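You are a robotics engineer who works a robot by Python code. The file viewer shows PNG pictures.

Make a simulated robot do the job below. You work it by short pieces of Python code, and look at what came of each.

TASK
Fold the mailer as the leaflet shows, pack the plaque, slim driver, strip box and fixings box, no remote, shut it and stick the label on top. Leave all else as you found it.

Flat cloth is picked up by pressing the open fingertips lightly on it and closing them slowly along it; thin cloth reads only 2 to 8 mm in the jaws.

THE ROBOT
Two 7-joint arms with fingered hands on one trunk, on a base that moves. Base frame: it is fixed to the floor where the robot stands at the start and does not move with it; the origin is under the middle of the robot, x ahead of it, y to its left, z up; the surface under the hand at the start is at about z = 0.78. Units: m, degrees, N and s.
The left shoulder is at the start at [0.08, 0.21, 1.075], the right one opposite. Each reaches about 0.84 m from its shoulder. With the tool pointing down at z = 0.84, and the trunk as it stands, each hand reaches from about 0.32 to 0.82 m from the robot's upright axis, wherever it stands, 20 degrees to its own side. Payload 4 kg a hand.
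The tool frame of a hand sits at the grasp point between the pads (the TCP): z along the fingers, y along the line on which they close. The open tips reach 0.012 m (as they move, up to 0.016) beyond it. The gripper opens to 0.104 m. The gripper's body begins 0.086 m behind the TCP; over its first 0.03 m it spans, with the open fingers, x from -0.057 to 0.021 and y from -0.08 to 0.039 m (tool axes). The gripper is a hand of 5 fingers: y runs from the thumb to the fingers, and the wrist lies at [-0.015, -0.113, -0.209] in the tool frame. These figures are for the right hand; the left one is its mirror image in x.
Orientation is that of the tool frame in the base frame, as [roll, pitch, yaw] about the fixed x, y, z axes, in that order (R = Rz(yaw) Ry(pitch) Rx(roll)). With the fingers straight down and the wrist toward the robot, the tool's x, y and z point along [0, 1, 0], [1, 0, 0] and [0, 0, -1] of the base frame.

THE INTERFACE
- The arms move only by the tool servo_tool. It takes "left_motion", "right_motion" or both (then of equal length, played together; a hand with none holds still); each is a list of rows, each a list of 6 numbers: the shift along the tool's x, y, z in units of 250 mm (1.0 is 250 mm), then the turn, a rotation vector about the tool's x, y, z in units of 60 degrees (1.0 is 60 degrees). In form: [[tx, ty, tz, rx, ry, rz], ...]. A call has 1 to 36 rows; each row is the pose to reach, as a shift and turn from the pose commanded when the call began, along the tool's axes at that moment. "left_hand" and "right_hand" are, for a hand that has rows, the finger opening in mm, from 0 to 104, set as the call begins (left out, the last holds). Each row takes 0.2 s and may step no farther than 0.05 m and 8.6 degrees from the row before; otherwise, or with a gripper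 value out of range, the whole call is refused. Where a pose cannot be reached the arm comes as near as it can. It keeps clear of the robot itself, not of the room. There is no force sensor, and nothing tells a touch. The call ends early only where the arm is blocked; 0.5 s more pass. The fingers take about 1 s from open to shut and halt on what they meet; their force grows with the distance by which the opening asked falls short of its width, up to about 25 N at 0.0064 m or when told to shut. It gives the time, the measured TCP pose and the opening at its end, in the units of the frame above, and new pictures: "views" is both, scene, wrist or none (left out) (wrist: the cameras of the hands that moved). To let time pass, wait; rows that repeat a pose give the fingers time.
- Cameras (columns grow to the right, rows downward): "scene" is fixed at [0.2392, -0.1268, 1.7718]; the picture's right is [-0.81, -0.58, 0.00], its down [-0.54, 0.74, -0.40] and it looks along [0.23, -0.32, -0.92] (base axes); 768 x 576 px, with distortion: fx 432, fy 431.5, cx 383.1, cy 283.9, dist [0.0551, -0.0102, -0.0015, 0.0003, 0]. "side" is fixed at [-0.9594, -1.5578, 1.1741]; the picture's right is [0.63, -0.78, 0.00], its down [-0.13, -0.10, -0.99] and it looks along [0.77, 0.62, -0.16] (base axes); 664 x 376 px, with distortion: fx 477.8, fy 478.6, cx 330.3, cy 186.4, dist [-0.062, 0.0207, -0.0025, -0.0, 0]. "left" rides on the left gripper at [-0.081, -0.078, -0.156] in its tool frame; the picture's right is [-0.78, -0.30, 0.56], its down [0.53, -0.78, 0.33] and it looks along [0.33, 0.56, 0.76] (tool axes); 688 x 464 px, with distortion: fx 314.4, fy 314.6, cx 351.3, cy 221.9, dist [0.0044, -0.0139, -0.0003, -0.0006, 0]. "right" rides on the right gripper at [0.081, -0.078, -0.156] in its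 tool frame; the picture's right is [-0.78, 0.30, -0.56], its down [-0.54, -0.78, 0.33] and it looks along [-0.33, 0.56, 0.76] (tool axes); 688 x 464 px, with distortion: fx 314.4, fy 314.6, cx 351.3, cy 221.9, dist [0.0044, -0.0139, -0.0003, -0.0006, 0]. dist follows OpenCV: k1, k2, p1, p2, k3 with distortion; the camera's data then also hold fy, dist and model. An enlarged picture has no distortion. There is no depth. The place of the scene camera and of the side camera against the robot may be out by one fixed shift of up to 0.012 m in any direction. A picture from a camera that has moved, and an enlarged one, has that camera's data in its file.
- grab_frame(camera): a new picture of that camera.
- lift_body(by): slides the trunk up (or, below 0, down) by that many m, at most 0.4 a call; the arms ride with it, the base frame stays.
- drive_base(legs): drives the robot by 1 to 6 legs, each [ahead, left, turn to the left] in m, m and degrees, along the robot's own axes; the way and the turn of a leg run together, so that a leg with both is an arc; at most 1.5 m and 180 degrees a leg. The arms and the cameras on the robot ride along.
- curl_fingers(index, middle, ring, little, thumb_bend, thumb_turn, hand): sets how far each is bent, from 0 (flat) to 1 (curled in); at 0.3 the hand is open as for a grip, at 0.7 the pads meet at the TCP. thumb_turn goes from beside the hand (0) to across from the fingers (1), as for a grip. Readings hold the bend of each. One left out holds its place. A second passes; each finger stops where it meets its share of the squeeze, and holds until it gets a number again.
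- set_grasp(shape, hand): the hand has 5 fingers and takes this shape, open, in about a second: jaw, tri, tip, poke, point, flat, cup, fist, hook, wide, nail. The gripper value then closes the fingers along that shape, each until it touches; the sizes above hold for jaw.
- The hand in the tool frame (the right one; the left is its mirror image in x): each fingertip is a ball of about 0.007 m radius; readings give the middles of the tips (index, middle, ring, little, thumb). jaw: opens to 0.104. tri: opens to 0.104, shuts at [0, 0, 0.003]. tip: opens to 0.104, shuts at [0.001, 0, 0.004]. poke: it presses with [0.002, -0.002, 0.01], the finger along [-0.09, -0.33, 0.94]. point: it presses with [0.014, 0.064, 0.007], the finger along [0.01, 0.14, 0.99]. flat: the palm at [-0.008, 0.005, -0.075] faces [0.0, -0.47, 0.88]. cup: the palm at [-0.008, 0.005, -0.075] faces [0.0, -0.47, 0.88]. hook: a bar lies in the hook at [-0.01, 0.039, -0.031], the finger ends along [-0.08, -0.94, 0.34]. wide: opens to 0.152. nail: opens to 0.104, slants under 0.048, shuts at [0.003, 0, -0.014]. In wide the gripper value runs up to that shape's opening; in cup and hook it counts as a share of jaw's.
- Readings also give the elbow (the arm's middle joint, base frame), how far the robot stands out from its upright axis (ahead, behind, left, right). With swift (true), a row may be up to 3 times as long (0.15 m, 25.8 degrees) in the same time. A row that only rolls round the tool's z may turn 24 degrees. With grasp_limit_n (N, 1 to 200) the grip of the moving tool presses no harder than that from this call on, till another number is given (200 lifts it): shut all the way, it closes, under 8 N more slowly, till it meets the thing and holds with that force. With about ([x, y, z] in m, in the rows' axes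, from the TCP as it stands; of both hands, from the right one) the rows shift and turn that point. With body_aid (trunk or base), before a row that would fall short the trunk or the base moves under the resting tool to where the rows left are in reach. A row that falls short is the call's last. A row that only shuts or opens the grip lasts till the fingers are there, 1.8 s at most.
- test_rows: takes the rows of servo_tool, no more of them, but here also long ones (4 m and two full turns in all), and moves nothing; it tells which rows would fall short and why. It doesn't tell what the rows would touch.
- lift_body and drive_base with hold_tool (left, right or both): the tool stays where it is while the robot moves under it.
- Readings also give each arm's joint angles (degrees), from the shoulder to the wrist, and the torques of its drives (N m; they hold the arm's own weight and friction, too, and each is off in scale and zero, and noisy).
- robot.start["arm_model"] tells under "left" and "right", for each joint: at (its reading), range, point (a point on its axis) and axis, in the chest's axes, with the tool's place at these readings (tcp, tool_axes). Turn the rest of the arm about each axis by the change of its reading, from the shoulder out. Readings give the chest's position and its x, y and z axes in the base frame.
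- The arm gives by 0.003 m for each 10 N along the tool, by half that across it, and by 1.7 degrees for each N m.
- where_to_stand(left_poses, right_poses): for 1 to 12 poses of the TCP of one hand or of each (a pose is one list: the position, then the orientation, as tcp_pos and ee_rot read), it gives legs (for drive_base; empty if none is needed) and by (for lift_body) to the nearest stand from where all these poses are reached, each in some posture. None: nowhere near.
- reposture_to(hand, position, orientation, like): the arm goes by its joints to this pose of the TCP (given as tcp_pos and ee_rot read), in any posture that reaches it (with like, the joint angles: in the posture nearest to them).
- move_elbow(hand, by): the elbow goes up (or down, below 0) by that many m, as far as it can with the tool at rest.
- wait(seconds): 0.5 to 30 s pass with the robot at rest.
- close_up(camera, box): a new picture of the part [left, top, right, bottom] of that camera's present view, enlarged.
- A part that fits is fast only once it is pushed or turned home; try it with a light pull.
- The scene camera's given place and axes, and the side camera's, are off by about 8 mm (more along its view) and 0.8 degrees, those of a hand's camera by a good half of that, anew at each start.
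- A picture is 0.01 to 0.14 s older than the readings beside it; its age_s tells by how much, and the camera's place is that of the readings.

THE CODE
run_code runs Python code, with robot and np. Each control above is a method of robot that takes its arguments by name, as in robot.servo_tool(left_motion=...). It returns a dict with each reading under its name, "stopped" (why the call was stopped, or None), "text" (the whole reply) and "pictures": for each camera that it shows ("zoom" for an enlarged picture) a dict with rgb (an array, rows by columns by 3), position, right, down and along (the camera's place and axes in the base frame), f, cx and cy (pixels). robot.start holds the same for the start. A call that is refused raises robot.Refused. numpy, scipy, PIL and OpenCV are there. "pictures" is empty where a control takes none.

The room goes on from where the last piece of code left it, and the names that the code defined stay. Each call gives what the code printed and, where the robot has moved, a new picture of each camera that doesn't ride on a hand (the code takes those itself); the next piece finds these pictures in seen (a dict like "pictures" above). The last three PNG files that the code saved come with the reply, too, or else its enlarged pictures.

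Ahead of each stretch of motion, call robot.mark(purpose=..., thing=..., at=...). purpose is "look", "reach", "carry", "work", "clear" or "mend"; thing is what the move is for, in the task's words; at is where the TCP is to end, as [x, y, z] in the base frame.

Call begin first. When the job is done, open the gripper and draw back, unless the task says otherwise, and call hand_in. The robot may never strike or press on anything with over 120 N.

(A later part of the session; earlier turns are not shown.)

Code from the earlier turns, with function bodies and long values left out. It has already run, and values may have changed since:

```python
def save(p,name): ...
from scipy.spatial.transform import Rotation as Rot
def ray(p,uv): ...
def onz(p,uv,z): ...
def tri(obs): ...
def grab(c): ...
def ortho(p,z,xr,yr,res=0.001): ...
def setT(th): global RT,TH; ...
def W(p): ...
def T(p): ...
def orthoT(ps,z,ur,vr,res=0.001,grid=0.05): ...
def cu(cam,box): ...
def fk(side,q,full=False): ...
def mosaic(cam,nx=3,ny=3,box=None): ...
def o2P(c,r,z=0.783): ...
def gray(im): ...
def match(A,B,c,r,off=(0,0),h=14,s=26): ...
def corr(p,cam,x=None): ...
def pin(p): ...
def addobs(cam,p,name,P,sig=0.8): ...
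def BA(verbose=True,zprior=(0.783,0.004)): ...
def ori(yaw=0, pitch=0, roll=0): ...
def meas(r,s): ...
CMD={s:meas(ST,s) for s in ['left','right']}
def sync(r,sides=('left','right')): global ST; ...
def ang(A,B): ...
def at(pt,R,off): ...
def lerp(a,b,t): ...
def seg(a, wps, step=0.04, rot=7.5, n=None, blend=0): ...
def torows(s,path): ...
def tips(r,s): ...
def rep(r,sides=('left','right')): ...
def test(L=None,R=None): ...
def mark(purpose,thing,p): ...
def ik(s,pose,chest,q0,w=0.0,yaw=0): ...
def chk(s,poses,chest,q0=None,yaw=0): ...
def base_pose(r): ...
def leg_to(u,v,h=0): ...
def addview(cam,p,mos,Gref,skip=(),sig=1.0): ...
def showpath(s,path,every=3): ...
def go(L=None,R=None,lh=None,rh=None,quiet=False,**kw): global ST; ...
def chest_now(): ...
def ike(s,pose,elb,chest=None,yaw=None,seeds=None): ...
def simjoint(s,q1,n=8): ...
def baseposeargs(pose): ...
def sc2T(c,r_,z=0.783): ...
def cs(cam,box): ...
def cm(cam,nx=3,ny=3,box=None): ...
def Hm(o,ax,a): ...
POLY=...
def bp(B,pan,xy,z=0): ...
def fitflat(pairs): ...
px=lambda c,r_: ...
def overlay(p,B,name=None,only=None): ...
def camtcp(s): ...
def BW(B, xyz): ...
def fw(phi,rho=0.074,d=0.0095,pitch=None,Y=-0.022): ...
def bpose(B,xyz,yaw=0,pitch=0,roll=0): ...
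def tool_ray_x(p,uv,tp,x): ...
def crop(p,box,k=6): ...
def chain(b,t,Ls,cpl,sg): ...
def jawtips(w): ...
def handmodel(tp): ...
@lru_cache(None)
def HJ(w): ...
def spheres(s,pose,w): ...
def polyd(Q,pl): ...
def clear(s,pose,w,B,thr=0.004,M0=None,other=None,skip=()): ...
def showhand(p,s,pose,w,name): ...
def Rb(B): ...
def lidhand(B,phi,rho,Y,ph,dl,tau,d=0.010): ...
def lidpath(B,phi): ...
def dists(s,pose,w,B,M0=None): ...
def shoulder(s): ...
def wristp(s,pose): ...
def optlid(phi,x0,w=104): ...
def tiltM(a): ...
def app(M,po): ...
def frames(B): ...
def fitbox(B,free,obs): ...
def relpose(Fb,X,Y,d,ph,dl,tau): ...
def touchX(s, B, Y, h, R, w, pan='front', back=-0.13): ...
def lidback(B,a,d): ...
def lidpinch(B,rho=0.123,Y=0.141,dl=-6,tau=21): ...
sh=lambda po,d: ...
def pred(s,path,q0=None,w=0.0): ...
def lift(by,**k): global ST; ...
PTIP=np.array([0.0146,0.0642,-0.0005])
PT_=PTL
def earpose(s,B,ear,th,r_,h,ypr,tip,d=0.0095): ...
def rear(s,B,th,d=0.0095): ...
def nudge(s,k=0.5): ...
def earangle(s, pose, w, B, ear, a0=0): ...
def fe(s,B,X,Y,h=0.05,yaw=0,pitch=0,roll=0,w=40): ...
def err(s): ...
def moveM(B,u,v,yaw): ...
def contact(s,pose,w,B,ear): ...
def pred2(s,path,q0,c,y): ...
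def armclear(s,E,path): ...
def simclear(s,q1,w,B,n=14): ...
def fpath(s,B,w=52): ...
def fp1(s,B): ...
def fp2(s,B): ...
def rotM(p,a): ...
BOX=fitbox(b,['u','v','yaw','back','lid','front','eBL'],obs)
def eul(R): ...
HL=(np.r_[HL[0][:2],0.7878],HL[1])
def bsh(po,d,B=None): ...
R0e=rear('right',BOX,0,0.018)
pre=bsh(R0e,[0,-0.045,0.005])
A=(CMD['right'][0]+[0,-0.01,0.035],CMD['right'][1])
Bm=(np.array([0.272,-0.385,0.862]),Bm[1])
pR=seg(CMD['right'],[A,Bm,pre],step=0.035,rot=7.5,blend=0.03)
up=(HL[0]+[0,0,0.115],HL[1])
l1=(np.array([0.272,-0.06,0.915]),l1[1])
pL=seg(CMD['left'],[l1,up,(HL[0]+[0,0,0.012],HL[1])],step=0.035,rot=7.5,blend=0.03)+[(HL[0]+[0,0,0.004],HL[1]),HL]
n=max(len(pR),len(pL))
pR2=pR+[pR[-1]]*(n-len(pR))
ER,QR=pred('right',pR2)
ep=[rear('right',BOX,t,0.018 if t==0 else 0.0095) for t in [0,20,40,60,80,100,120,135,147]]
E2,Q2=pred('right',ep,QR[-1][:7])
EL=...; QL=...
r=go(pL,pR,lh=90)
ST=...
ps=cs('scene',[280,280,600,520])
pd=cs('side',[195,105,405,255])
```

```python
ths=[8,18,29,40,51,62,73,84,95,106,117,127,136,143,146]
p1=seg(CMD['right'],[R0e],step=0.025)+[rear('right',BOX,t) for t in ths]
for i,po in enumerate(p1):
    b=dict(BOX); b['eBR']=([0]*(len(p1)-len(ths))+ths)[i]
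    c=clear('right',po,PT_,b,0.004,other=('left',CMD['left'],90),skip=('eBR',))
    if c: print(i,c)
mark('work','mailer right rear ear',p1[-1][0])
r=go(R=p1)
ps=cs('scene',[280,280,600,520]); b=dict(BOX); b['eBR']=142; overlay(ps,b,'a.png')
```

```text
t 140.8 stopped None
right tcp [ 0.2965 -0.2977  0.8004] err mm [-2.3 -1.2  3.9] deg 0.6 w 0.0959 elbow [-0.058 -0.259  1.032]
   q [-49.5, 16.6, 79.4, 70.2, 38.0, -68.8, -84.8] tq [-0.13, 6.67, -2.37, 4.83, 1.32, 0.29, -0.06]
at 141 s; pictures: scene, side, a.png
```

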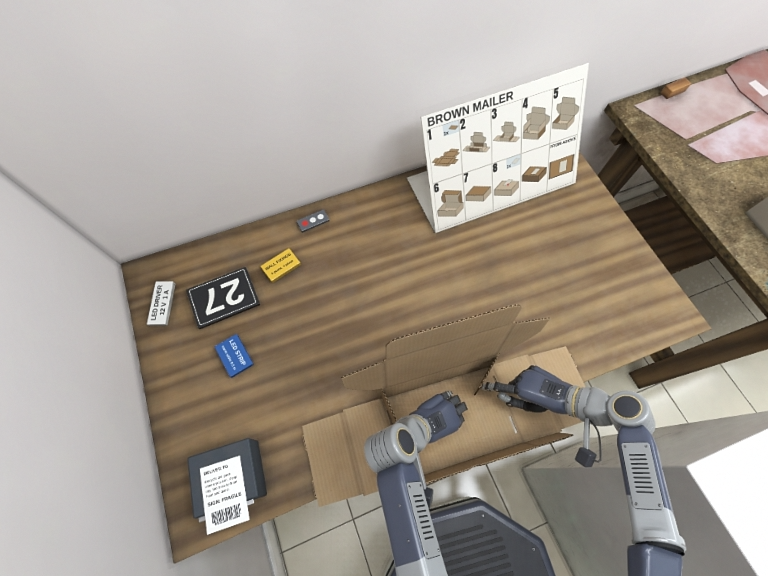

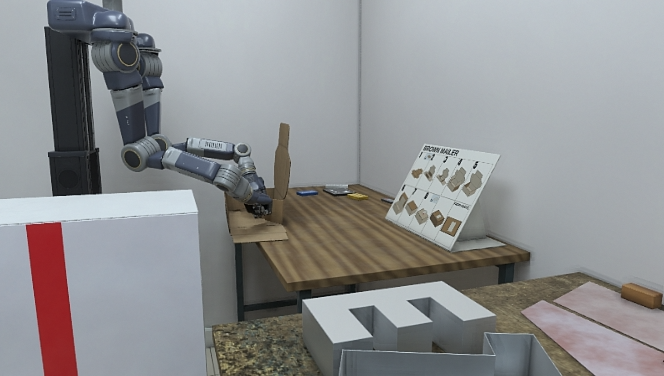

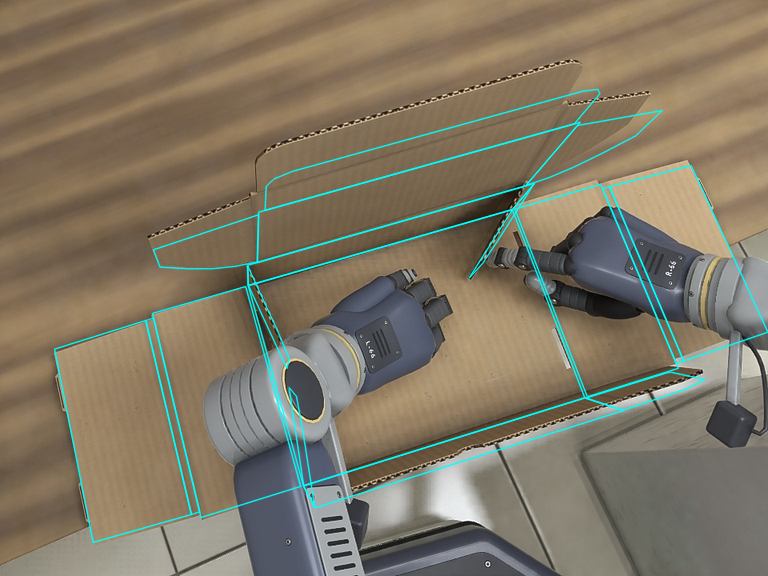

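```python
f1=fp1('right',BOX); f2=fp2('right',BOX)
back_=[rear('right',BOX,t) for t in [132,116,100]]
mid=lerp(back_[-1],f1[0],0.55); mid=(BW(BOX,[-0.075,-0.205,0.125]),mid[1])
w1=bsh(back_[-1],[0,-0.03,0.04])
p2=back_+seg(back_[-1],[w1,mid],step=0.04,blend=0.03)
b=dict(BOX); b['eBR']=99; b['front']=84
for i,po in enumerate(p2): print(i,clear('right',po,PT_,b,0.012,other=('left',CMD['left'],90)))
print('jaw at mid',clear('right',mid,104,b,0.02))
ov=(f1[0][0]+[-0.006,0,0.085],f1[0][1])
p3=seg(mid,[ov,f1[0]],step=0.04,blend=0.02)
for i,po in enumerate(p3): print(i,clear('right',po,74,b,0.012,other=('left',CMD['left'],90)))
allp=p2+p3+f1[1:]+f2
E,Q=pred('right',allp,w=0.3); print(np.c_[Q.round(0),E.round(2)][::2]); print(armclear('right',E,allp))
test(R=allp)
```

```text
0 indexP/eBR:-9 indexM/eBR:-3 indexT/eBR:11 thumbT/eBR:-8
1 indexP/eBR:0 indexM/eBR:-8 indexT/eBR:-6 thumbT/eBR:9
2 indexM/eBR:5 indexT/eBR:-2
3 
4 
5 
6 
7 
8 
jaw at mid 
0 
1 
2 
3 
4 indexT/eFR:11
5 indexM/eFR:10 indexT/eFR:10 middleM/eFR:11 middleT/eFR:11
[[-4.40e+01  1.80e+01  7.70e+01  6.90e+01  3.50e+01 -7.30e+01 -8.40e+01
   0.00e+00 -5.00e-02 -2.60e-01  1.04e+00]
 [-3.00e+01  2.20e+01  7.20e+01  6.70e+01  2.60e+01 -8.40e+01 -7.70e+01
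   0.00e+00 -1.00e-02 -2.70e-01  1.04e+00]
 [-3.70e+01  1.50e+01  7.40e+01  8.30e+01  3.20e+01 -8.60e+01 -6.50e+01
   0.00e+00 -5.00e-02 -2.80e-01  1.03e+00]
 [-4.10e+01 -1.30e+01  5.20e+01  1.00e+02  4.50e+01 -6.10e+01 -3.50e+01
   0.00e+00 -1.80e-01 -3.60e-01  1.03e+00]
 [-3.10e+01 -2.50e+01  3.20e+01  1.14e+02  2.70e+01 -4.60e+01 -9.00e+00
   0.00e+00 -2.40e-01 -3.70e-01  1.06e+00]
 [-7.00e+00 -3.60e+01  2.00e+00  1.18e+02 -6.00e+00 -3.20e+01  1.40e+01
   0.00e+00 -3.00e-01 -3.20e-01  1.09e+00]
 [ 3.00e+01 -5.10e+01 -1.90e+01  1.14e+02 -3.40e+01 -1.10e+01  2.00e+01
   0.00e+00 -3.00e-01 -1.80e-01  1.15e+00]
 [ 3.80e+01 -4.50e+01 -1.80e+01  9.80e+01 -3.50e+01  0.00e+00  2.00e+01
   0.00e+00 -2.70e-01 -1.70e-01  1.13e+00]
 [ 3.50e+01 -3.80e+01 -2.20e+01  9.80e+01 -3.20e+01 -1.00e+01  2.10e+01
   0.00e+00 -2.60e-01 -2.00e-01  1.10e+00]
 [ 1.90e+01 -2.70e+01 -1.80e+01  9.90e+01 -1.40e+01 -2.60e+01  1.80e+01
   0.00e+00 -2.40e-01 -2.60e-01  1.06e+00]
 [ 1.70e+01 -1.60e+01 -2.50e+01  1.00e+02 -1.40e+01 -4.90e+01  1.80e+01
   0.00e+00 -2.00e-01 -2.90e-01  1.04e+00]
 [ 1.20e+01 -9.00e+00 -3.60e+01  9.70e+01 -2.10e+01 -6.00e+01  3.00e+01
   0.00e+00 -1.70e-01 -3.20e-01  1.03e+00]]
{'crate': np.float64(0.041), 'wallL': np.float64(0.548), 'holder': np.float64(0.503), 'table': np.float64(0.161)}
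right hand would fall short: row 14 (row 14: the arm would meet the robot's body; short by 0.012 m and 0.0 degrees; another posture of the arm reaches the last pose; with body_aid the robot looks for a place from which the rows are in reach)
right fingertips at the last pose, as now bent (base frame): [[0.114, -0.358, 0.834], [0.05, -0.33, 0.894], [0.038, -0.339, 0.9], [0.03, -0.348, 0.904], [0.096, -0.334, 0.862]]
at 141 s; pictures: scene, side
```

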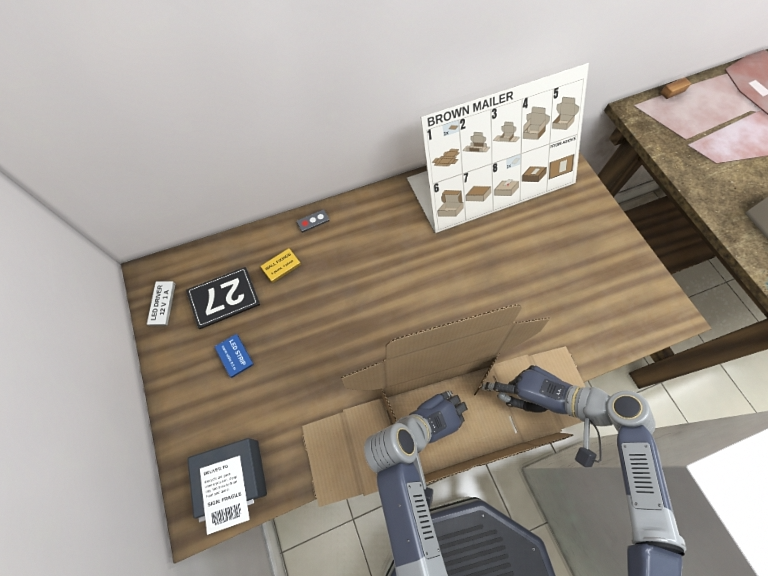

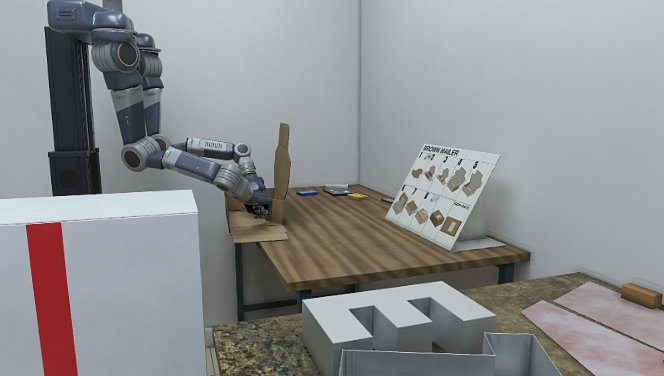

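```python
np.set_printoptions(suppress=True,linewidth=170)
print(POLY['eFR'],POLY['oR'],POLY['iR'])
FR=np.array([[0,0.064,0.036,-58,-4,0],[45,0.064,0.032,-68,0,0],[90,0.063,0.028,-82,6,0],[120,0.062,0.026,-92,10,0],[160,0.062,0.026,-98,12,0]],float)
def front(B,th,d=0.0095):
    v=[np.interp(th,FR[:,0],FR[:,i]) for i in range(1,6)]
    return earpose('right',B,'eFR',th,v[0],v[1],v[2:],PTIP,d)
B1=dict(BOX); B1.update(eBR=99,front=88)
fp=[]
for th in [0,20,40,60,80,100,120,135,146]:
    po=front(B1,th); fp.append(po); b=dict(B1); b['eFR']=th
    print(th,po[0].round(3),eul(po[1]),'wrist',wristp('right',po).round(3),clear('right',po,PT_,b,0.014,other=('left',CMD['left'],90)))
B0=dict(B1); B0['front']=83
s0=front(B0,0,0.022); s1=bsh(s0,[0.004,-0.04,0.004]); s2=lerp(back_[-1],s1,0.5); s2=(BW(BOX,[-0.05,-0.275,0.045]),s2[1])
p2=back_+seg(back_[-1],[s2,s1,s0],step=0.04,blend=0.02)
for i,po in enumerate(p2): print(i,clear('right',po,PT_,B0,0.014,other=('left',CMD['left'],90)))
allp=p2+fp
E,Q=pred('right',allp); print(np.c_[Q.round(0),E.round(2)][::2]); print(armclear('right',E,allp))
test(R=allp)
```

```text
[(-0.0901, -0.131), (-0.0901, -0.2089), (-0.0936, -0.2124), (-0.1567, -0.2124), (-0.1686, -0.1879), (-0.1723, -0.131)] [(-0.0875, -0.1335), (-0.0875, -0.2222), (0.0875, -0.2222), (0.0875, -0.1335)] [(-0.083, -0.2295), (-0.081, -0.3146), (0.081, -0.3146), (0.083, -0.2295)]
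0 [ 0.157 -0.403  0.823] [51.8 -4.   0. ] wrist [ 0.108 -0.489  1.039] indexP/eFR:-3 indexM/eFR:-4 indexT/eFR:-3 cuff/crate:10
20 [ 0.184 -0.407  0.82 ] [56.3 -2.2  0. ] wrist [ 0.138 -0.502  1.033] indexP/eFR:-1 indexM/eFR:-2 indexT/eFR:-2
40 [ 0.211 -0.402  0.817] [60.7 -0.4 -0. ] wrist [ 0.169 -0.507  1.026] indexP/eFR:2 indexM/eFR:-1 indexT/eFR:-1
60 [ 0.235 -0.391  0.813] [66.5  2.   0. ] wrist [ 0.201 -0.507  1.018] indexP/eFR:6 indexM/eFR:0 indexT/eFR:-1
80 [ 0.255 -0.373  0.808] [72.7  4.7  0. ] wrist [ 0.23  -0.501  1.007] indexP/eFR:9 indexM/eFR:1 indexT/eFR:-1
100 [ 0.267 -0.351  0.804] [79.2  7.3  0. ] wrist [ 0.256 -0.49   0.997] indexP/eFR:12 indexM/eFR:3 indexT/eFR:0
120 [ 0.272 -0.328  0.799] [85.8 10.   0. ] wrist [ 0.276 -0.477  0.986] indexP/eFR:14 indexM/eFR:3 indexT/eFR:-1
135 [ 0.268 -0.313  0.798] [88.1 10.7 -0. ] wrist [ 0.278 -0.463  0.983] indexP/eFR:13 indexM/eFR:3 indexT/eFR:0 middleP/eBR:14 middleM/eBR:14 ringP/eBR:9 ringM/eBR:9 littleP/eBR:8 littleM/eBR:8
146 [ 0.263 -0.302  0.797] [89.7 11.3  0. ] wrist [ 0.278 -0.454  0.98 ] indexP/eFR:12 indexM/eFR:3 indexT/eFR:0 ringP/eBR:3 ringM/eBR:3 littleP/eBR:-1 littleM/eBR:-1
0 indexP/eBR:-9 indexM/eBR:-3 indexT/eBR:11 middleP/eBR:14 middleM/eBR:14 thumbM/eBR:12 thumbT/eBR:-8
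1 indexP/eBR:0 indexM/eBR:-8 indexT/eBR:-6 thumbT/eBR:9
2 indexM/eBR:5 indexT/eBR:-2
3 
4 
5 
6 
7 indexM/eFR:11 indexT/eFR:11 palm/crate:10 cuff/crate:-1
8 indexP/eFR:5 indexM/eFR:5 indexT/eFR:8 cuff/crate:-3
[[ -44.     18.     78.     69.     35.    -73.    -84.      0.     -0.05   -0.26    1.04]
 [ -31.     23.     74.     67.     25.    -84.    -77.      0.     -0.01   -0.27    1.04]
 [ -20.     23.     69.     72.     19.    -93.    -88.      0.     -0.     -0.29    1.04]
 [ -22.     14.     68.     82.     23.    -97.    -97.      0.     -0.05   -0.3     1.03]
 [ -29.     -9.     52.     93.     40.    -84.    -85.      0.     -0.17   -0.33    1.03]
 [ -23.      6.     55.     84.     30.    -92.    -96.      0.     -0.09   -0.31    1.02]
 [ -14.     19.     51.     70.     22.    -95.   -109.      0.     -0.02   -0.3     1.04]
 [ -10.     28.     46.     55.     19.    -97.   -118.      0.      0.02   -0.31    1.05]
 [ -11.     30.     44.     48.     19.    -98.   -123.      0.      0.03   -0.31    1.06]]
{'crate': np.float64(0.035), 'wallL': np.float64(0.641), 'holder': np.float64(0.566), 'table': np.float64(0.153)}
every row is in reach
right fingertips at the last pose, as now bent (base frame): [[0.081, -0.337, 0.811], [0.058, -0.416, 0.853], [0.069, -0.428, 0.859], [0.078, -0.435, 0.863], [0.058, -0.365, 0.832]]
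at 141 s; pictures: scene, side
```

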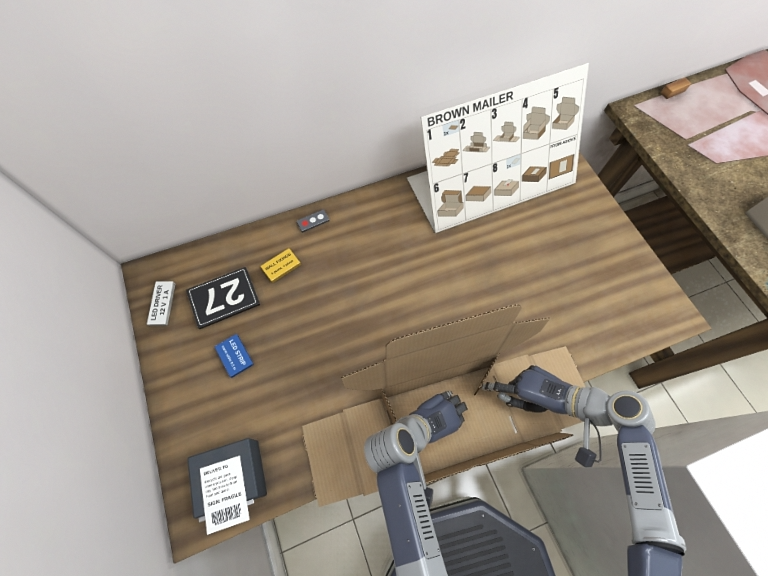

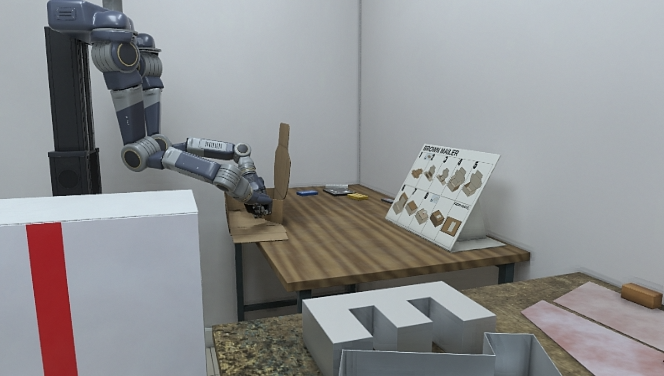

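```python
FR=np.array([[0,0.064,0.052,-72,-5,0],[45,0.064,0.038,-74,0,0],[90,0.063,0.028,-78,6,0],[120,0.062,0.026,-81,9,0],[160,0.062,0.026,-82,10,0]],float)
fp=[]; ths=[8,18,29,40,51,62,73,84,95,106,117,127,136,143,147]
for th in [0]+ths:
    po=front(B1,th); fp.append(po); b=dict(B1); b['eFR']=th
    print(th,po[0].round(3),clear('right',po,PT_,b,0.014,other=('left',CMD['left'],90)))
s0=front(B0,0,0.019); s1=bsh(s0,[0.003,-0.005,0.055]); s2=lerp(back_[-1],s1,0.5); s2=(BW(BOX,[-0.05,-0.235,0.10]),s2[1])
p2=back_+seg(back_[-1],[bsh(back_[-1],[0,-0.025,0.02]),s2,s1,s0],step=0.04,blend=0.02)
for i,po in enumerate(p2): print(i,clear('right',po,PT_,B0,0.016,other=('left',CMD['left'],90)))
allp=p2+fp
E,Q=pred('right',allp); print(armclear('right',E,allp))
test(R=allp)
```

```text
0 [ 0.172 -0.408  0.84 ] indexP/eFR:9 indexM/eFR:-4 indexT/eFR:-3
8 [ 0.181 -0.409  0.837] indexP/eFR:7 indexM/eFR:-4 indexT/eFR:-3
18 [ 0.193 -0.41   0.833] indexP/eFR:5 indexM/eFR:-3 indexT/eFR:-3
29 [ 0.206 -0.408  0.828] indexP/eFR:4 indexM/eFR:-2 indexT/eFR:-2
40 [ 0.218 -0.404  0.824] indexP/eFR:3 indexM/eFR:-2 indexT/eFR:-2
51 [ 0.23  -0.398  0.82 ] indexP/eFR:4 indexM/eFR:-1 indexT/eFR:-1
62 [ 0.24  -0.389  0.816] indexP/eFR:6 indexM/eFR:0 indexT/eFR:0
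73 [ 0.248 -0.38   0.812] indexP/eFR:8 indexM/eFR:1 indexT/eFR:0
84 [ 0.255 -0.368  0.808] indexP/eFR:10 indexM/eFR:2 indexT/eFR:0
95 [ 0.259 -0.357  0.805] indexP/eFR:11 indexM/eFR:2 indexT/eFR:0
106 [ 0.261 -0.344  0.803] indexP/eFR:12 indexM/eFR:3 indexT/eFR:0
117 [ 0.26  -0.332  0.801] indexP/eFR:12 indexM/eFR:3 indexT/eFR:0
127 [ 0.258 -0.322  0.8  ] indexP/eFR:11 indexM/eFR:3 indexT/eFR:0
136 [ 0.253 -0.313  0.8  ] indexP/eFR:10 indexM/eFR:3 indexT/eFR:-1
143 [ 0.249 -0.307  0.799] indexP/eFR:9 indexM/eFR:2 indexT/eFR:-1 thumbT/eFR:13
147 [ 0.247 -0.303  0.799] indexP/eFR:8 indexM/eFR:2 indexT/eFR:-1 thumbT/eFR:10 littleP/eBR:13 littleM/eBR:13
0 indexP/eBR:-9 indexM/eBR:-3 indexT/eBR:11 middleP/eBR:14 middleM/eBR:14 thumbM/eBR:12 thumbT/eBR:-8
1 indexP/eBR:0 indexM/eBR:-8 indexT/eBR:-6 thumbT/eBR:9
2 indexM/eBR:5 indexT/eBR:-2
3 
4 
5 
6 
7 
8 
9 indexT/eFR:7
10 indexP/eFR:10 indexM/eFR:3 indexT/eFR:4
{'crate': np.float64(0.042), 'wallL': np.float64(0.641), 'holder': np.float64(0.566), 'table': np.float64(0.161)}
every row is in reach
right fingertips at the last pose, as now bent (base frame): [[0.081, -0.336, 0.811], [0.04, -0.406, 0.856], [0.047, -0.42, 0.861], [0.055, -0.429, 0.865], [0.052, -0.357, 0.833]]
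at 141 s; pictures: scene, side
```

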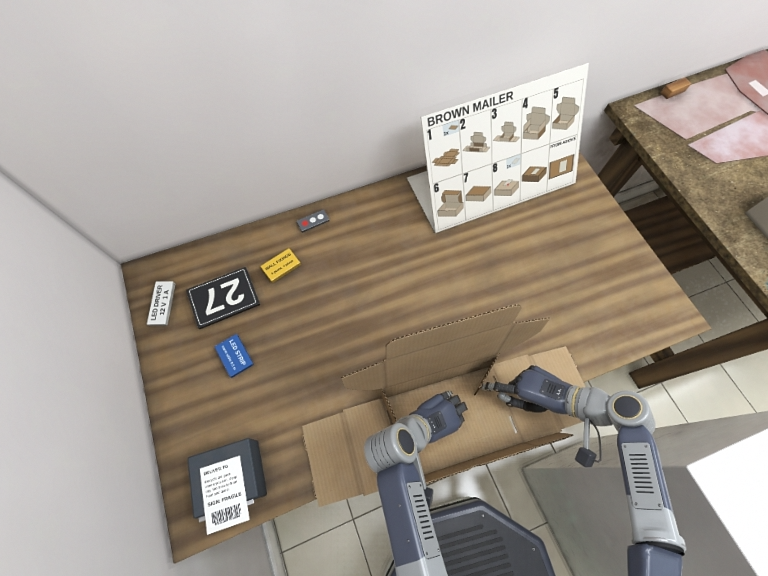

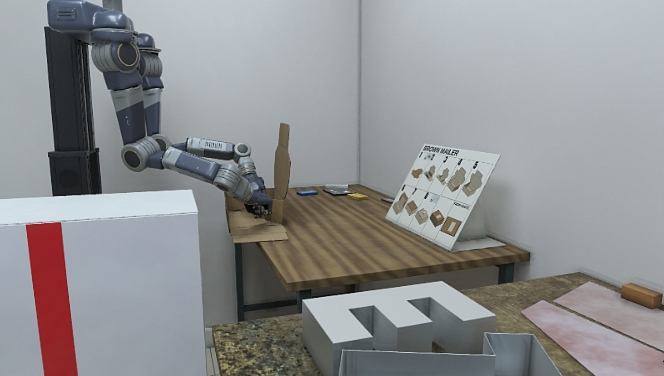

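```python
mark('reach','mailer right front ear',s0[0])
r=go(R=p2)
ps=cs('scene',[280,280,600,520]); b=dict(B0); overlay(ps,b,'a.png'); save(ps,'c.png'); pd=cs('side',[195,105,405,255]); overlay(pd,b,'b.png')
```

```text
t 143.5 stopped None
right tcp [ 0.1557 -0.4046  0.8406] err mm [-2.1  1.5  3.2] deg 0.38 w 0.0959 elbow [-0.102 -0.308  1.025]
   q [-29.9, 4.1, 60.7, 91.0, 28.1, -100.5, -101.0] tq [1.46, 3.93, 0.1, 4.87, 0.65, 0.07, -0.15]
at 143 s; pictures: scene, side, a.png, c.png, b.png
```

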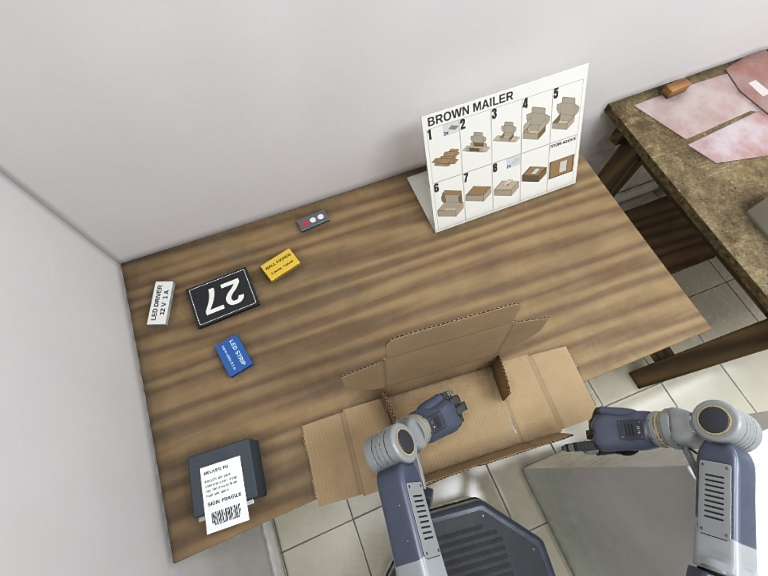

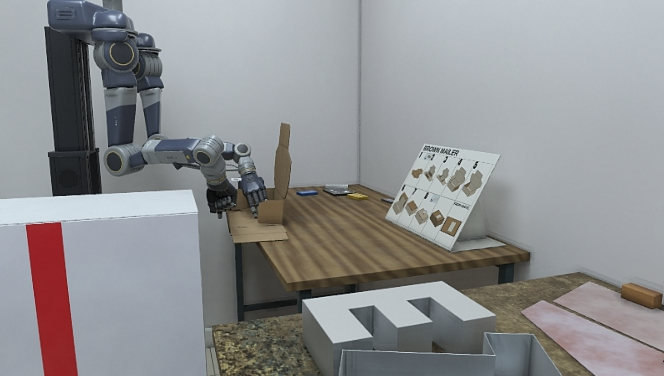

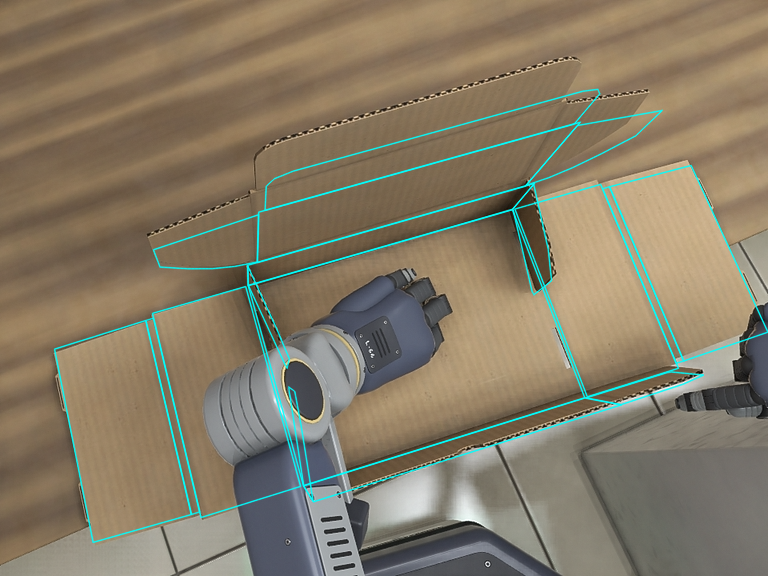

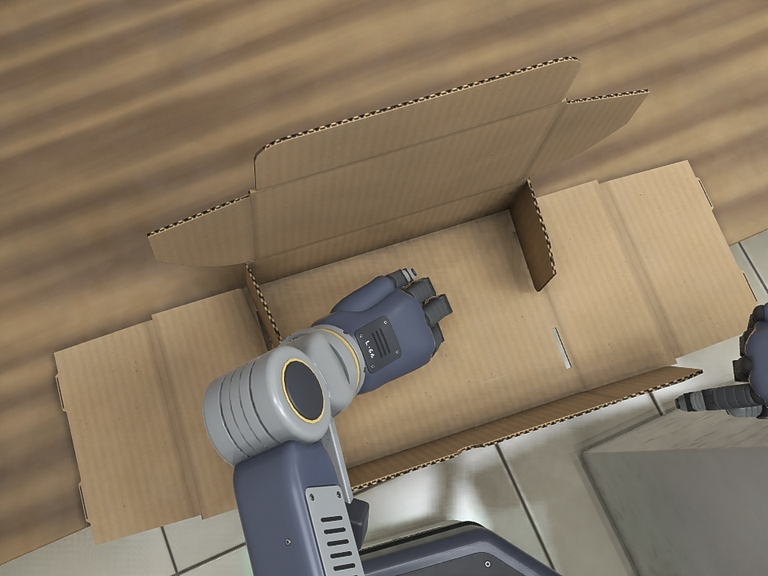

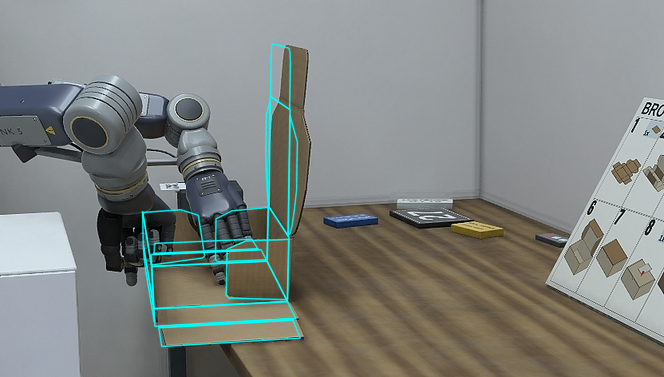

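```python
obs=[(ps,(688,161),'iR',(0.081,-0.3146)),(ps,(55,353),'iL',(0.081,0.3146)),(ps,(95,543),'iL',(-0.081,0.3146)),(ps,(598,180),'oR',(0.0875,-0.2222)),(ps,(152,315),'oL',(0.0875,0.2222))]
BOX=fitbox(BOX,['u','v','yaw'],obs)
BOX.update(eBR=93,back=85,lid=-2.5,front=83)
B1=dict(BOX); B1['front']=88
fp=[front(B1,t) for t in [0]+ths]
mark('work','mailer right front ear',fp[-1][0])
r=go(R=fp)
ps=cs('scene',[280,280,600,520]); b=dict(B1); b['eFR']=142; overlay(ps,b,'a.png')
```

```text
{'u': 0.305, 'v': -0.1607, 'yaw': -5.4965} res mm [ 0.2 -0.6 -0.6 -1.1  0.2  1.7  0.3  0.4 -0.1 -0.2]
t 147.2 stopped None
right tcp [ 0.2511 -0.3046  0.8024] err mm [1.8 0.3 3.2] deg 0.68 w 0.0959 elbow [-0.015 -0.276  1.044]
   q [-28.0, 22.2, 61.5, 64.6, 23.7, -95.0, -114.1] tq [-0.25, 6.05, -1.36, 2.9, 0.71, -1.08, -0.14]
at 147 s; pictures: scene, side, a.png
```

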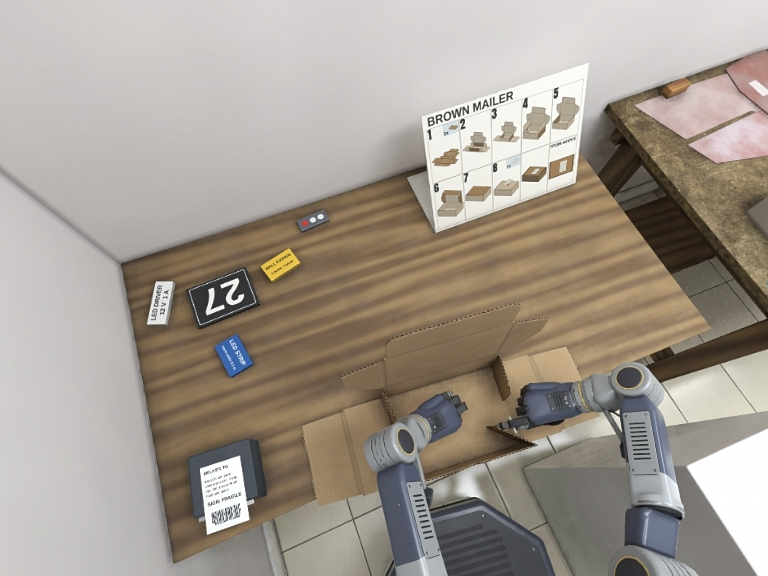

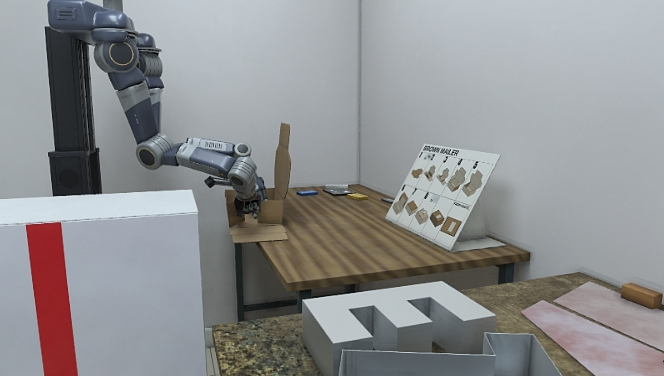

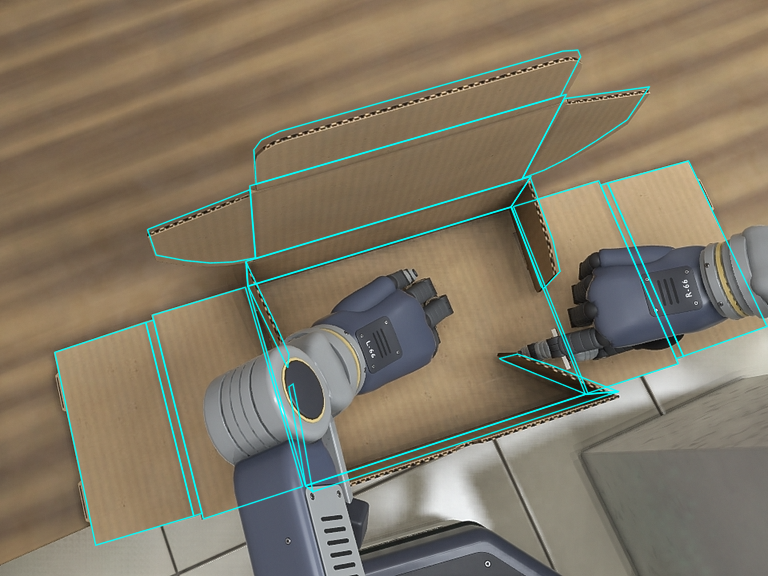

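```python
BOX.update(eFR=98,front=84,back=85.5,lid=-1.8)
FD=np.array([0.01,0.14,0.99]); FD/=np.linalg.norm(FD)
def Rbox(B): return Rot.from_euler('z',B['yaw'],degrees=True).as_matrix()
res=[]
for yw in range(-10,91,10):
  for pt in range(-40,41,5):
    for rl in range(0,61,5):
        R=ori(BOX['yaw']+yw,pt,rl); a=Rbox(BOX).T@R@FD
        al=np.degrees(np.arctan2(a[1],-a[2]))
        if not 43<=al<=52: continue
        po=at(BW(BOX,[-0.036,-0.308,-0.023]),R,PTIP)
        n,D=dists('right',po,PT_,BOX); idx=np.array([k.startswith('index') for k in n])
        w_=wristp('right',po); d=np.linalg.norm(w_-shoulder('right'))
        c=min(D['crate'].min(),0.06); t=D['table'].min(); pn=D['iR'][~idx].min()
        if c>0.02 and t>0.006 and pn>0.006 and d<0.62: res.append((round(d,3),yw,pt,rl,round(al),round(c,3),round(t,3),round(pn,3),w_.round(3)))
res.sort(key=lambda x:x[0])
for x in res[:40]: print(x)
print(shoulder('right'))
```

```text
(np.float64(0.528), 0, -40, 40, 44, np.float64(0.046), np.float64(0.013), np.float64(0.007), array([ 0.18 , -0.615,  0.982]))
(np.float64(0.536), 0, -40, 45, 49, np.float64(0.033), np.float64(0.015), np.float64(0.007), array([ 0.169, -0.626,  0.971]))
(np.float64(0.548), 10, -30, 45, 44, np.float64(0.028), np.float64(0.014), np.float64(0.007), array([ 0.163, -0.639,  0.958]))
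(np.float64(0.551), 10, -35, 45, 45, np.float64(0.045), np.float64(0.012), np.float64(0.008), array([ 0.18 , -0.637,  0.965]))
(np.float64(0.557), 10, -40, 45, 46, 0.06, np.float64(0.009), np.float64(0.008), array([ 0.199, -0.636,  0.971]))
(np.float64(0.56), 10, -30, 50, 50, np.float64(0.021), np.float64(0.015), np.float64(0.008), array([ 0.156, -0.65 ,  0.945]))
(np.float64(0.562), 10, -35, 50, 50, np.float64(0.037), np.float64(0.012), np.float64(0.008), array([ 0.173, -0.648,  0.953]))
(np.float64(0.565), 10, -40, 50, 51, np.float64(0.053), np.float64(0.01), np.float64(0.009), array([ 0.19 , -0.647,  0.959]))
(np.float64(0.583), 20, -30, 50, 47, np.float64(0.057), np.float64(0.009), np.float64(0.01), array([ 0.19 , -0.661,  0.945]))
(np.float64(0.583), 20, -25, 50, 47, np.float64(0.042), np.float64(0.011), np.float64(0.01), array([ 0.174, -0.665,  0.936]))
(np.float64(0.584), 20, -35, 50, 47, 0.06, np.float64(0.007), np.float64(0.01), array([ 0.206, -0.657,  0.953]))
(np.float64(0.586), 20, -20, 50, 47, np.float64(0.029), np.float64(0.013), np.float64(0.01), array([ 0.16 , -0.669,  0.925]))
(np.float64(0.606), 30, -25, 50, 43, 0.06, np.float64(0.006), np.float64(0.012), array([ 0.21 , -0.674,  0.936]))
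(np.float64(0.61), 30, -20, 50, 44, 0.06, np.float64(0.008), np.float64(0.012), array([ 0.197, -0.68 ,  0.925]))
(np.float64(0.615), 30, -15, 50, 45, np.float64(0.053), np.float64(0.01), np.float64(0.013), array([ 0.184, -0.686,  0.913]))
[-0.10637228 -0.33104142  1.3228    ]
at 147 s; pictures: none, as the robot has not moved
```

```python
def sideB(B,s,phi,beta):
    S='R' if s=='right' else 'L'; b=dict(B); b.update({'o'+S:phi,'s'+S:beta/2,'i'+S:beta/2}); return b
def sidept(B,s,phi,beta,d,X,off=0.010):
    S='R' if s=='right' else 'L'; g=-1 if s=='right' else 1
    return bp(sideB(B,s,phi,beta),'i'+S,(X,g*(0.2295+d)),-off)
def sori(B,s,yw,pt,rl):
    g=1 if s=='right' else -1; return ori(B['yaw']+g*yw,pt,g*rl)
def ptip(s): return np.array(PTIP)*[1 if s=='right' else -1,1,1]
O0=sori(BOX,'right',10,-37,45); O1=sori(BOX,'right',90,12,0)
def slerp(A,B_,t): return lerp((np.zeros(3),A),(np.zeros(3),B_),t)[1]
# phi, beta, d, X, off, t
SK=[(0,0,0.076,-0.036,0.023,0),(3,6,0.072,-0.036,0.021,0),(9,14,0.068,-0.034,0.018,0.03),(17,18,0.066,-0.03,0.015,0.09),(25,20,0.065,-0.026,0.012,0.16),(33,22,0.064,-0.021,0.0105,0.23),
    (41,23,0.064,-0.017,0.01,0.30),(49,24,0.064,-0.013,0.01,0.37),(57,25,0.064,-0.01,0.01,0.44),(65,27,0.064,-0.008,0.01,0.51),(72,28,0.064,-0.007,0.01,0.58),(79,29,0.064,-0.007,0.01,0.65),(85,30,0.063,-0.007,0.01,0.72),(90,32,0.062,-0.007,0.01,0.79),
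    (90.5,42,0.061,-0.008,0.01,0.86),(90.5,51,0.06,-0.010,0.01,0.93),(90.5,60,0.059,-0.012,0.01,1.0)]
lp=[at(sidept(BOX,'right',a,b,d,X,off),slerp(O0,O1,t),ptip('right')) for a,b,d,X,off,t in SK]
for k,po in zip(SK,lp):
    a=Rbox(BOX).T@po[1]@FD
    print(k[:2],po[0].round(3),'al %d'%np.degrees(np.arctan2(a[1],-a[2])),clear('right',po,PT_,sideB(BOX,'right',k[0],k[1]),0.012,other=('left',CMD['left'],90)))
print('jaw',clear('right',lp[-1],104,sideB(BOX,'right',90.5,60),0.015,other=('left',CMD['left'],90)))
back_=[front(B1,t) for t in [132,116,100]]
a1=bsh(back_[-1],[0,-0.035,0.012]); a3=bsh(lp[0],[0,-0.03,0.002]); a2=(bsh(a3,[0,-0.004,0.055])[0],slerp(a1[1],O0,0.92))
p2=back_+seg(back_[-1],[a1,a2,a3,lp[0]],step=0.04,blend=0.012)
for i,po in enumerate(p2): print(i,(po[0]+po[1]@PTIP).round(3),clear('right',po,PT_,BOX,0.014,other=('left',CMD['left'],90)))
allp=p2+lp[1:]
E,Q=pred('right',allp); print(np.c_[Q.round(0),E.round(2)][::3]); print(armclear('right',E,allp))
print(max(ang(allp[i][1],allp[i+1][1]) for i in range(len(allp)-1)),max(np.linalg.norm(allp[i][0]-allp[i+1][0]) for i in range(len(allp)-1)))
test(R=allp)
```

```text
(0, 0) [ 0.183 -0.476  0.79 ] al 45 indexP/iR:12 indexM/iR:1 indexT/iR:2 thumbT/iR:6 indexP/table:11 indexM/table:11
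(3, 6) [ 0.183 -0.474  0.809] al 45 indexP/iR:11 indexM/iR:0 indexT/iR:2 thumbT/iR:6
(9, 14) [ 0.185 -0.471  0.837] al 43 indexP/iR:11 indexM/iR:0 indexT/iR:2 thumbT/iR:6
(17, 18) [ 0.19  -0.466  0.861] al 41 indexP/iR:11 indexM/iR:1 indexT/iR:2 thumbT/iR:8
(25, 20) [ 0.196 -0.459  0.881] al 38 indexP/iR:12 indexM/iR:0 indexT/iR:0 thumbT/iR:9
(33, 22) [ 0.204 -0.449  0.897] al 35 indexM/iR:1 indexT/iR:0 thumbT/iR:11
(41, 23) [ 0.212 -0.438  0.909] al 32 indexM/iR:2 indexT/iR:0
(49, 24) [ 0.221 -0.425  0.919] al 29 indexM/iR:3 indexT/iR:0
(57, 25) [ 0.23  -0.41   0.927] al 27 indexM/iR:5 indexT/iR:0
(65, 27) [ 0.24  -0.391  0.932] al 25 indexM/iR:7 indexT/iR:0
(72, 28) [ 0.248 -0.375  0.933] al 23 indexM/iR:8 indexT/iR:0
(79, 29) [ 0.257 -0.358  0.932] al 22 indexM/iR:10 indexT/iR:0
(85, 30) [ 0.265 -0.343  0.928] al 21 indexM/iR:11 indexT/iR:0
(90, 32) [ 0.274 -0.33   0.924] al 20 indexT/iR:0
(90.5, 42) [ 0.281 -0.32   0.916] al 19 indexT/iR:0
(90.5, 51) [ 0.288 -0.312  0.909] al 19 indexT/iR:0
(90.5, 60) [ 0.294 -0.306  0.902] al 20 indexT/iR:0
jaw indexM/iR:15 indexT/iR:-2 middleM/iR:12 middleT/iR:-3 ringT/iR:0
0 [ 0.26  -0.253  0.811] indexP/eFR:-9 indexM/eFR:2 indexT/eFR:14 middleP/eFR:8 middleM/eFR:8 thumbT/eFR:-4
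1 [ 0.266 -0.27   0.811] indexP/eFR:-6 indexM/eFR:-9 indexT/eFR:-3 thumbT/eFR:12
2 [ 0.267 -0.287  0.813] indexP/eFR:10 indexM/eFR:1 indexT/eFR:-2
3 [ 0.264 -0.322  0.824] 
4 [ 0.265 -0.336  0.828] 
5 [ 0.265 -0.348  0.83 ] 
6 [ 0.265 -0.36   0.831] 
7 [ 0.264 -0.373  0.832] 
8 [ 0.264 -0.386  0.832] 
9 [ 0.262 -0.4    0.831] 
10 [ 0.26  -0.414  0.831] 
11 [ 0.257 -0.429  0.829] 
12 [ 0.254 -0.444  0.828] 
13 [ 0.249 -0.459  0.826] 
14 [ 0.244 -0.474  0.824] 
15 [ 0.238 -0.488  0.817] 
16 [ 0.237 -0.491  0.776] indexT/iR:14
17 [ 0.24  -0.461  0.76 ] indexP/iR:12 indexM/iR:1 indexT/iR:2 thumbT/iR:6 indexP/table:11 indexM/table:11
[[ -23.     25.     60.     60.     20.    -95.   -116.      0.      0.     -0.28    1.05]
 [ -11.     30.     57.     59.     13.   -100.   -118.      0.      0.03   -0.31    1.06]
 [  -5.     32.     60.     58.      6.   -102.   -101.      0.      0.05   -0.32    1.06]
 [   1.     35.     61.     56.     -2.   -103.    -84.      0.      0.06   -0.34    1.07]
 [   8.     39.     62.     52.    -10.   -104.    -68.      0.      0.07   -0.36    1.08]
 [  16.     42.     62.     46.    -18.   -103.    -51.      0.      0.08   -0.39    1.09]
 [  12.     38.     65.     44.    -17.    -98.    -42.      0.      0.07   -0.37    1.08]
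 [   2.     39.     64.     61.    -10.   -112.    -53.      0.      0.07   -0.34    1.08]
 [ -10.     49.     82.     69.    -24.   -115.    -78.      0.      0.12   -0.3     1.13]
 [ -20.     55.     89.     72.    -27.   -115.    -96.      0.      0.13   -0.26    1.15]
 [ -27.     53.     88.     71.    -20.   -114.   -111.      0.      0.11   -0.23    1.14]
 [ -28.     50.     84.     65.    -14.   -111.   -128.      0.      0.1    -0.23    1.13]]
{'crate': np.float64(0.037), 'wallL': np.float64(0.612), 'holder': np.float64(0.518), 'table': np.float64(0.158)}
7.5303792610907285 0.037291250450390175
every row is in reach
right fingertips at the last pose, as now bent (base frame): [[0.111, -0.36, 0.917], [0.08, -0.436, 0.958], [0.089, -0.449, 0.963], [0.098, -0.457, 0.967], [0.084, -0.384, 0.936]]
at 147 s; pictures: scene, side
```

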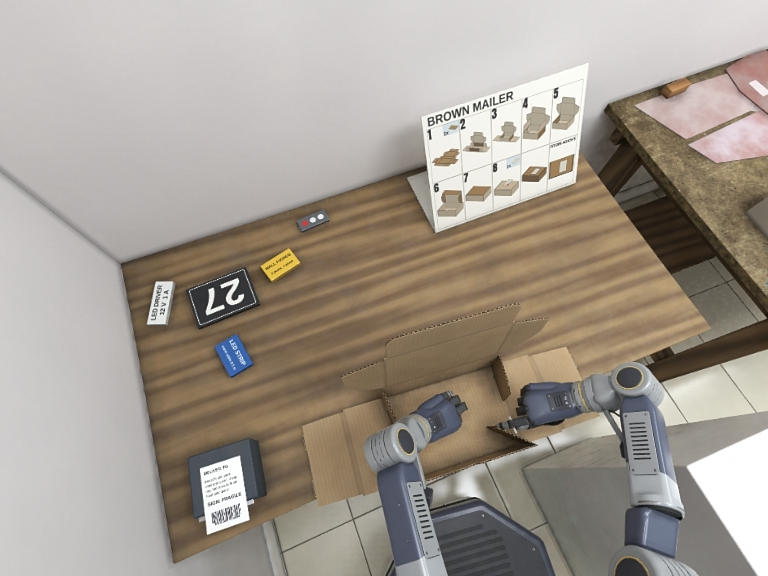

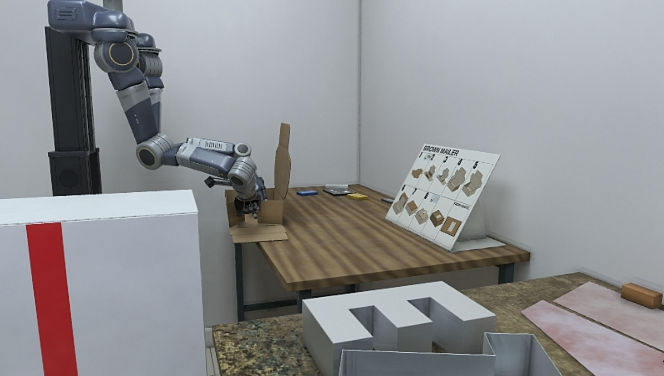

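```python
Om=sori(BOX,'right',38,-2,24); O1=sori(BOX,'right',90,12,-8)
def opath(t,A=None,M=None,Z=None):
    A=O0 if A is None else A; M=Om if M is None else M; Z=O1 if Z is None else Z
    a,b=ang(A,M),ang(M,Z); k=a/(a+b)
    return slerp(A,M,t/k) if t<k else slerp(M,Z,(t-k)/(1-k))
SK=[(0,0,0.076,-0.036,0.023,0),(3,6,0.072,-0.036,0.021,0.02),(9,14,0.068,-0.034,0.018,0.07),(17,18,0.066,-0.03,0.015,0.135),(25,20,0.065,-0.026,0.012,0.2),(33,22,0.064,-0.021,0.0105,0.265),
    (41,23,0.064,-0.017,0.01,0.33),(49,24,0.064,-0.013,0.01,0.4),(57,25,0.064,-0.01,0.01,0.465),(65,27,0.064,-0.008,0.01,0.53),(72,28,0.064,-0.007,0.01,0.6),(79,29,0.064,-0.007,0.01,0.665),(85,30,0.063,-0.007,0.01,0.73),(90,32,0.062,-0.007,0.01,0.8),
    (90.5,42,0.061,-0.008,0.01,0.865),(90.5,51,0.06,-0.010,0.01,0.93),(90.5,60,0.059,-0.012,0.01,1.0)]
lp=[at(sidept(BOX,'right',a,b,d,X,off),opath(t),ptip('right')) for a,b,d,X,off,t in SK]
for k,po in zip(SK,lp):
    a=Rbox(BOX).T@po[1]@FD
    print(k[:2],po[0].round(3),'al %d'%np.degrees(np.arctan2(a[1],-a[2])),clear('right',po,PT_,sideB(BOX,'right',k[0],k[1]),0.012,other=('left',CMD['left'],90)))
allp=p2+lp[1:]
E,Q=pred('right',allp); print(np.c_[Q.round(0),E.round(2)][17::2]); print(armclear('right',E,allp))
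print(max(ang(allp[i][1],allp[i+1][1]) for i in range(len(allp)-1)),max(np.linalg.norm(allp[i][0]-allp[i+1][0]) for i in range(len(allp)-1)))
```

```text
(0, 0) [ 0.183 -0.476  0.79 ] al 45 indexP/iR:12 indexM/iR:1 indexT/iR:2 thumbT/iR:6 indexP/table:11 indexM/table:11
(3, 6) [ 0.183 -0.475  0.807] al 44 indexP/iR:11 indexM/iR:0 indexT/iR:2 thumbT/iR:6
(9, 14) [ 0.185 -0.473  0.833] al 41 indexP/iR:11 indexM/iR:-1 indexT/iR:1 thumbT/iR:6
(17, 18) [ 0.189 -0.467  0.857] al 37 indexP/iR:11 indexM/iR:-1 indexT/iR:0 thumbT/iR:7
(25, 20) [ 0.195 -0.459  0.876] al 33 indexP/iR:11 indexM/iR:-2 indexT/iR:-1 thumbT/iR:8
(33, 22) [ 0.203 -0.448  0.892] al 30 indexM/iR:-1 indexT/iR:-1 thumbT/iR:9
(41, 23) [ 0.21  -0.437  0.905] al 28 indexM/iR:0 indexT/iR:0 thumbT/iR:12
(49, 24) [ 0.219 -0.423  0.915] al 25 indexM/iR:2 indexT/iR:0
(57, 25) [ 0.228 -0.407  0.922] al 23 indexM/iR:4 indexT/iR:0
(65, 27) [ 0.237 -0.389  0.928] al 22 indexM/iR:6 indexT/iR:0
(72, 28) [ 0.247 -0.374  0.93 ] al 21 indexM/iR:8 indexT/iR:0
(79, 29) [ 0.255 -0.357  0.93 ] al 20 indexM/iR:10 indexT/iR:0
(85, 30) [ 0.264 -0.342  0.927] al 19 indexM/iR:11 indexT/iR:0
(90, 32) [ 0.273 -0.329  0.923] al 19 indexT/iR:0
(90.5, 42) [ 0.281 -0.32   0.917] al 19 indexT/iR:0
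(90.5, 51) [ 0.287 -0.313  0.91 ] al 19 indexT/iR:0
(90.5, 60) [ 0.294 -0.306  0.904] al 20 indexT/iR:0
[[  15.     39.     64.     39.    -18.    -93.    -42.      0.      0.07   -0.38    1.08]
 [   7.     37.     65.     53.    -13.   -103.    -48.      0.      0.07   -0.36    1.08]
 [  -1.     36.     65.     67.     -6.   -110.    -57.      0.      0.06   -0.33    1.08]
 [  -8.     34.     66.     76.      1.   -113.    -64.      0.      0.06   -0.31    1.07]
 [ -16.     32.     67.     82.      9.   -114.    -71.      0.      0.04   -0.29    1.07]
 [ -21.     31.     65.     83.     14.   -113.    -79.      0.      0.04   -0.28    1.06]
 [ -25.     31.     62.     82.     19.   -111.    -88.      0.      0.03   -0.27    1.06]
 [ -25.     30.     59.     78.     21.   -109.   -100.      0.      0.03   -0.27    1.06]
 [ -24.     31.     55.     73.     23.   -108.   -114.      0.      0.03   -0.28    1.06]]
{'crate': np.float64(0.037), 'wallL': np.float64(0.651), 'holder': np.float64(0.554), 'table': np.float64(0.158)}
7.87278818723313 0.037291250450390175
at 147 s; pictures: none, as the robot has not moved
```

```python
mark('reach','mailer right side wall',lp[0][0])
r=go(R=p2)
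ps=cs('scene',[310,280,630,520]); overlay(ps,BOX,'a.png'); pd=cs('side',[195,135,355,255]); save(pd,'b.png'); save(grab('right'),'c.png')
print(tips(ST,'right').round(4))
```

```text
t 151.3 stopped None
right tcp [ 0.182  -0.4773  0.7917] err mm [-1.1 -1.5  1.6] deg 0.16 w 0.0959 elbow [ 0.068 -0.384  1.081]
   q [14.8, 38.6, 64.1, 39.9, -17.8, -94.5, -42.7] tq [0.62, 10.03, -1.07, 3.52, 0.58, -0.62, -0.19]
[[ 0.2366 -0.4628  0.7626]
 [ 0.2002 -0.5232  0.823 ]
 [ 0.1957 -0.5384  0.8183]
 [ 0.1923 -0.5501  0.8143]
 [ 0.2263 -0.4805  0.7982]]
at 151 s; pictures: scene, side, a.png, b.png, c.png
```

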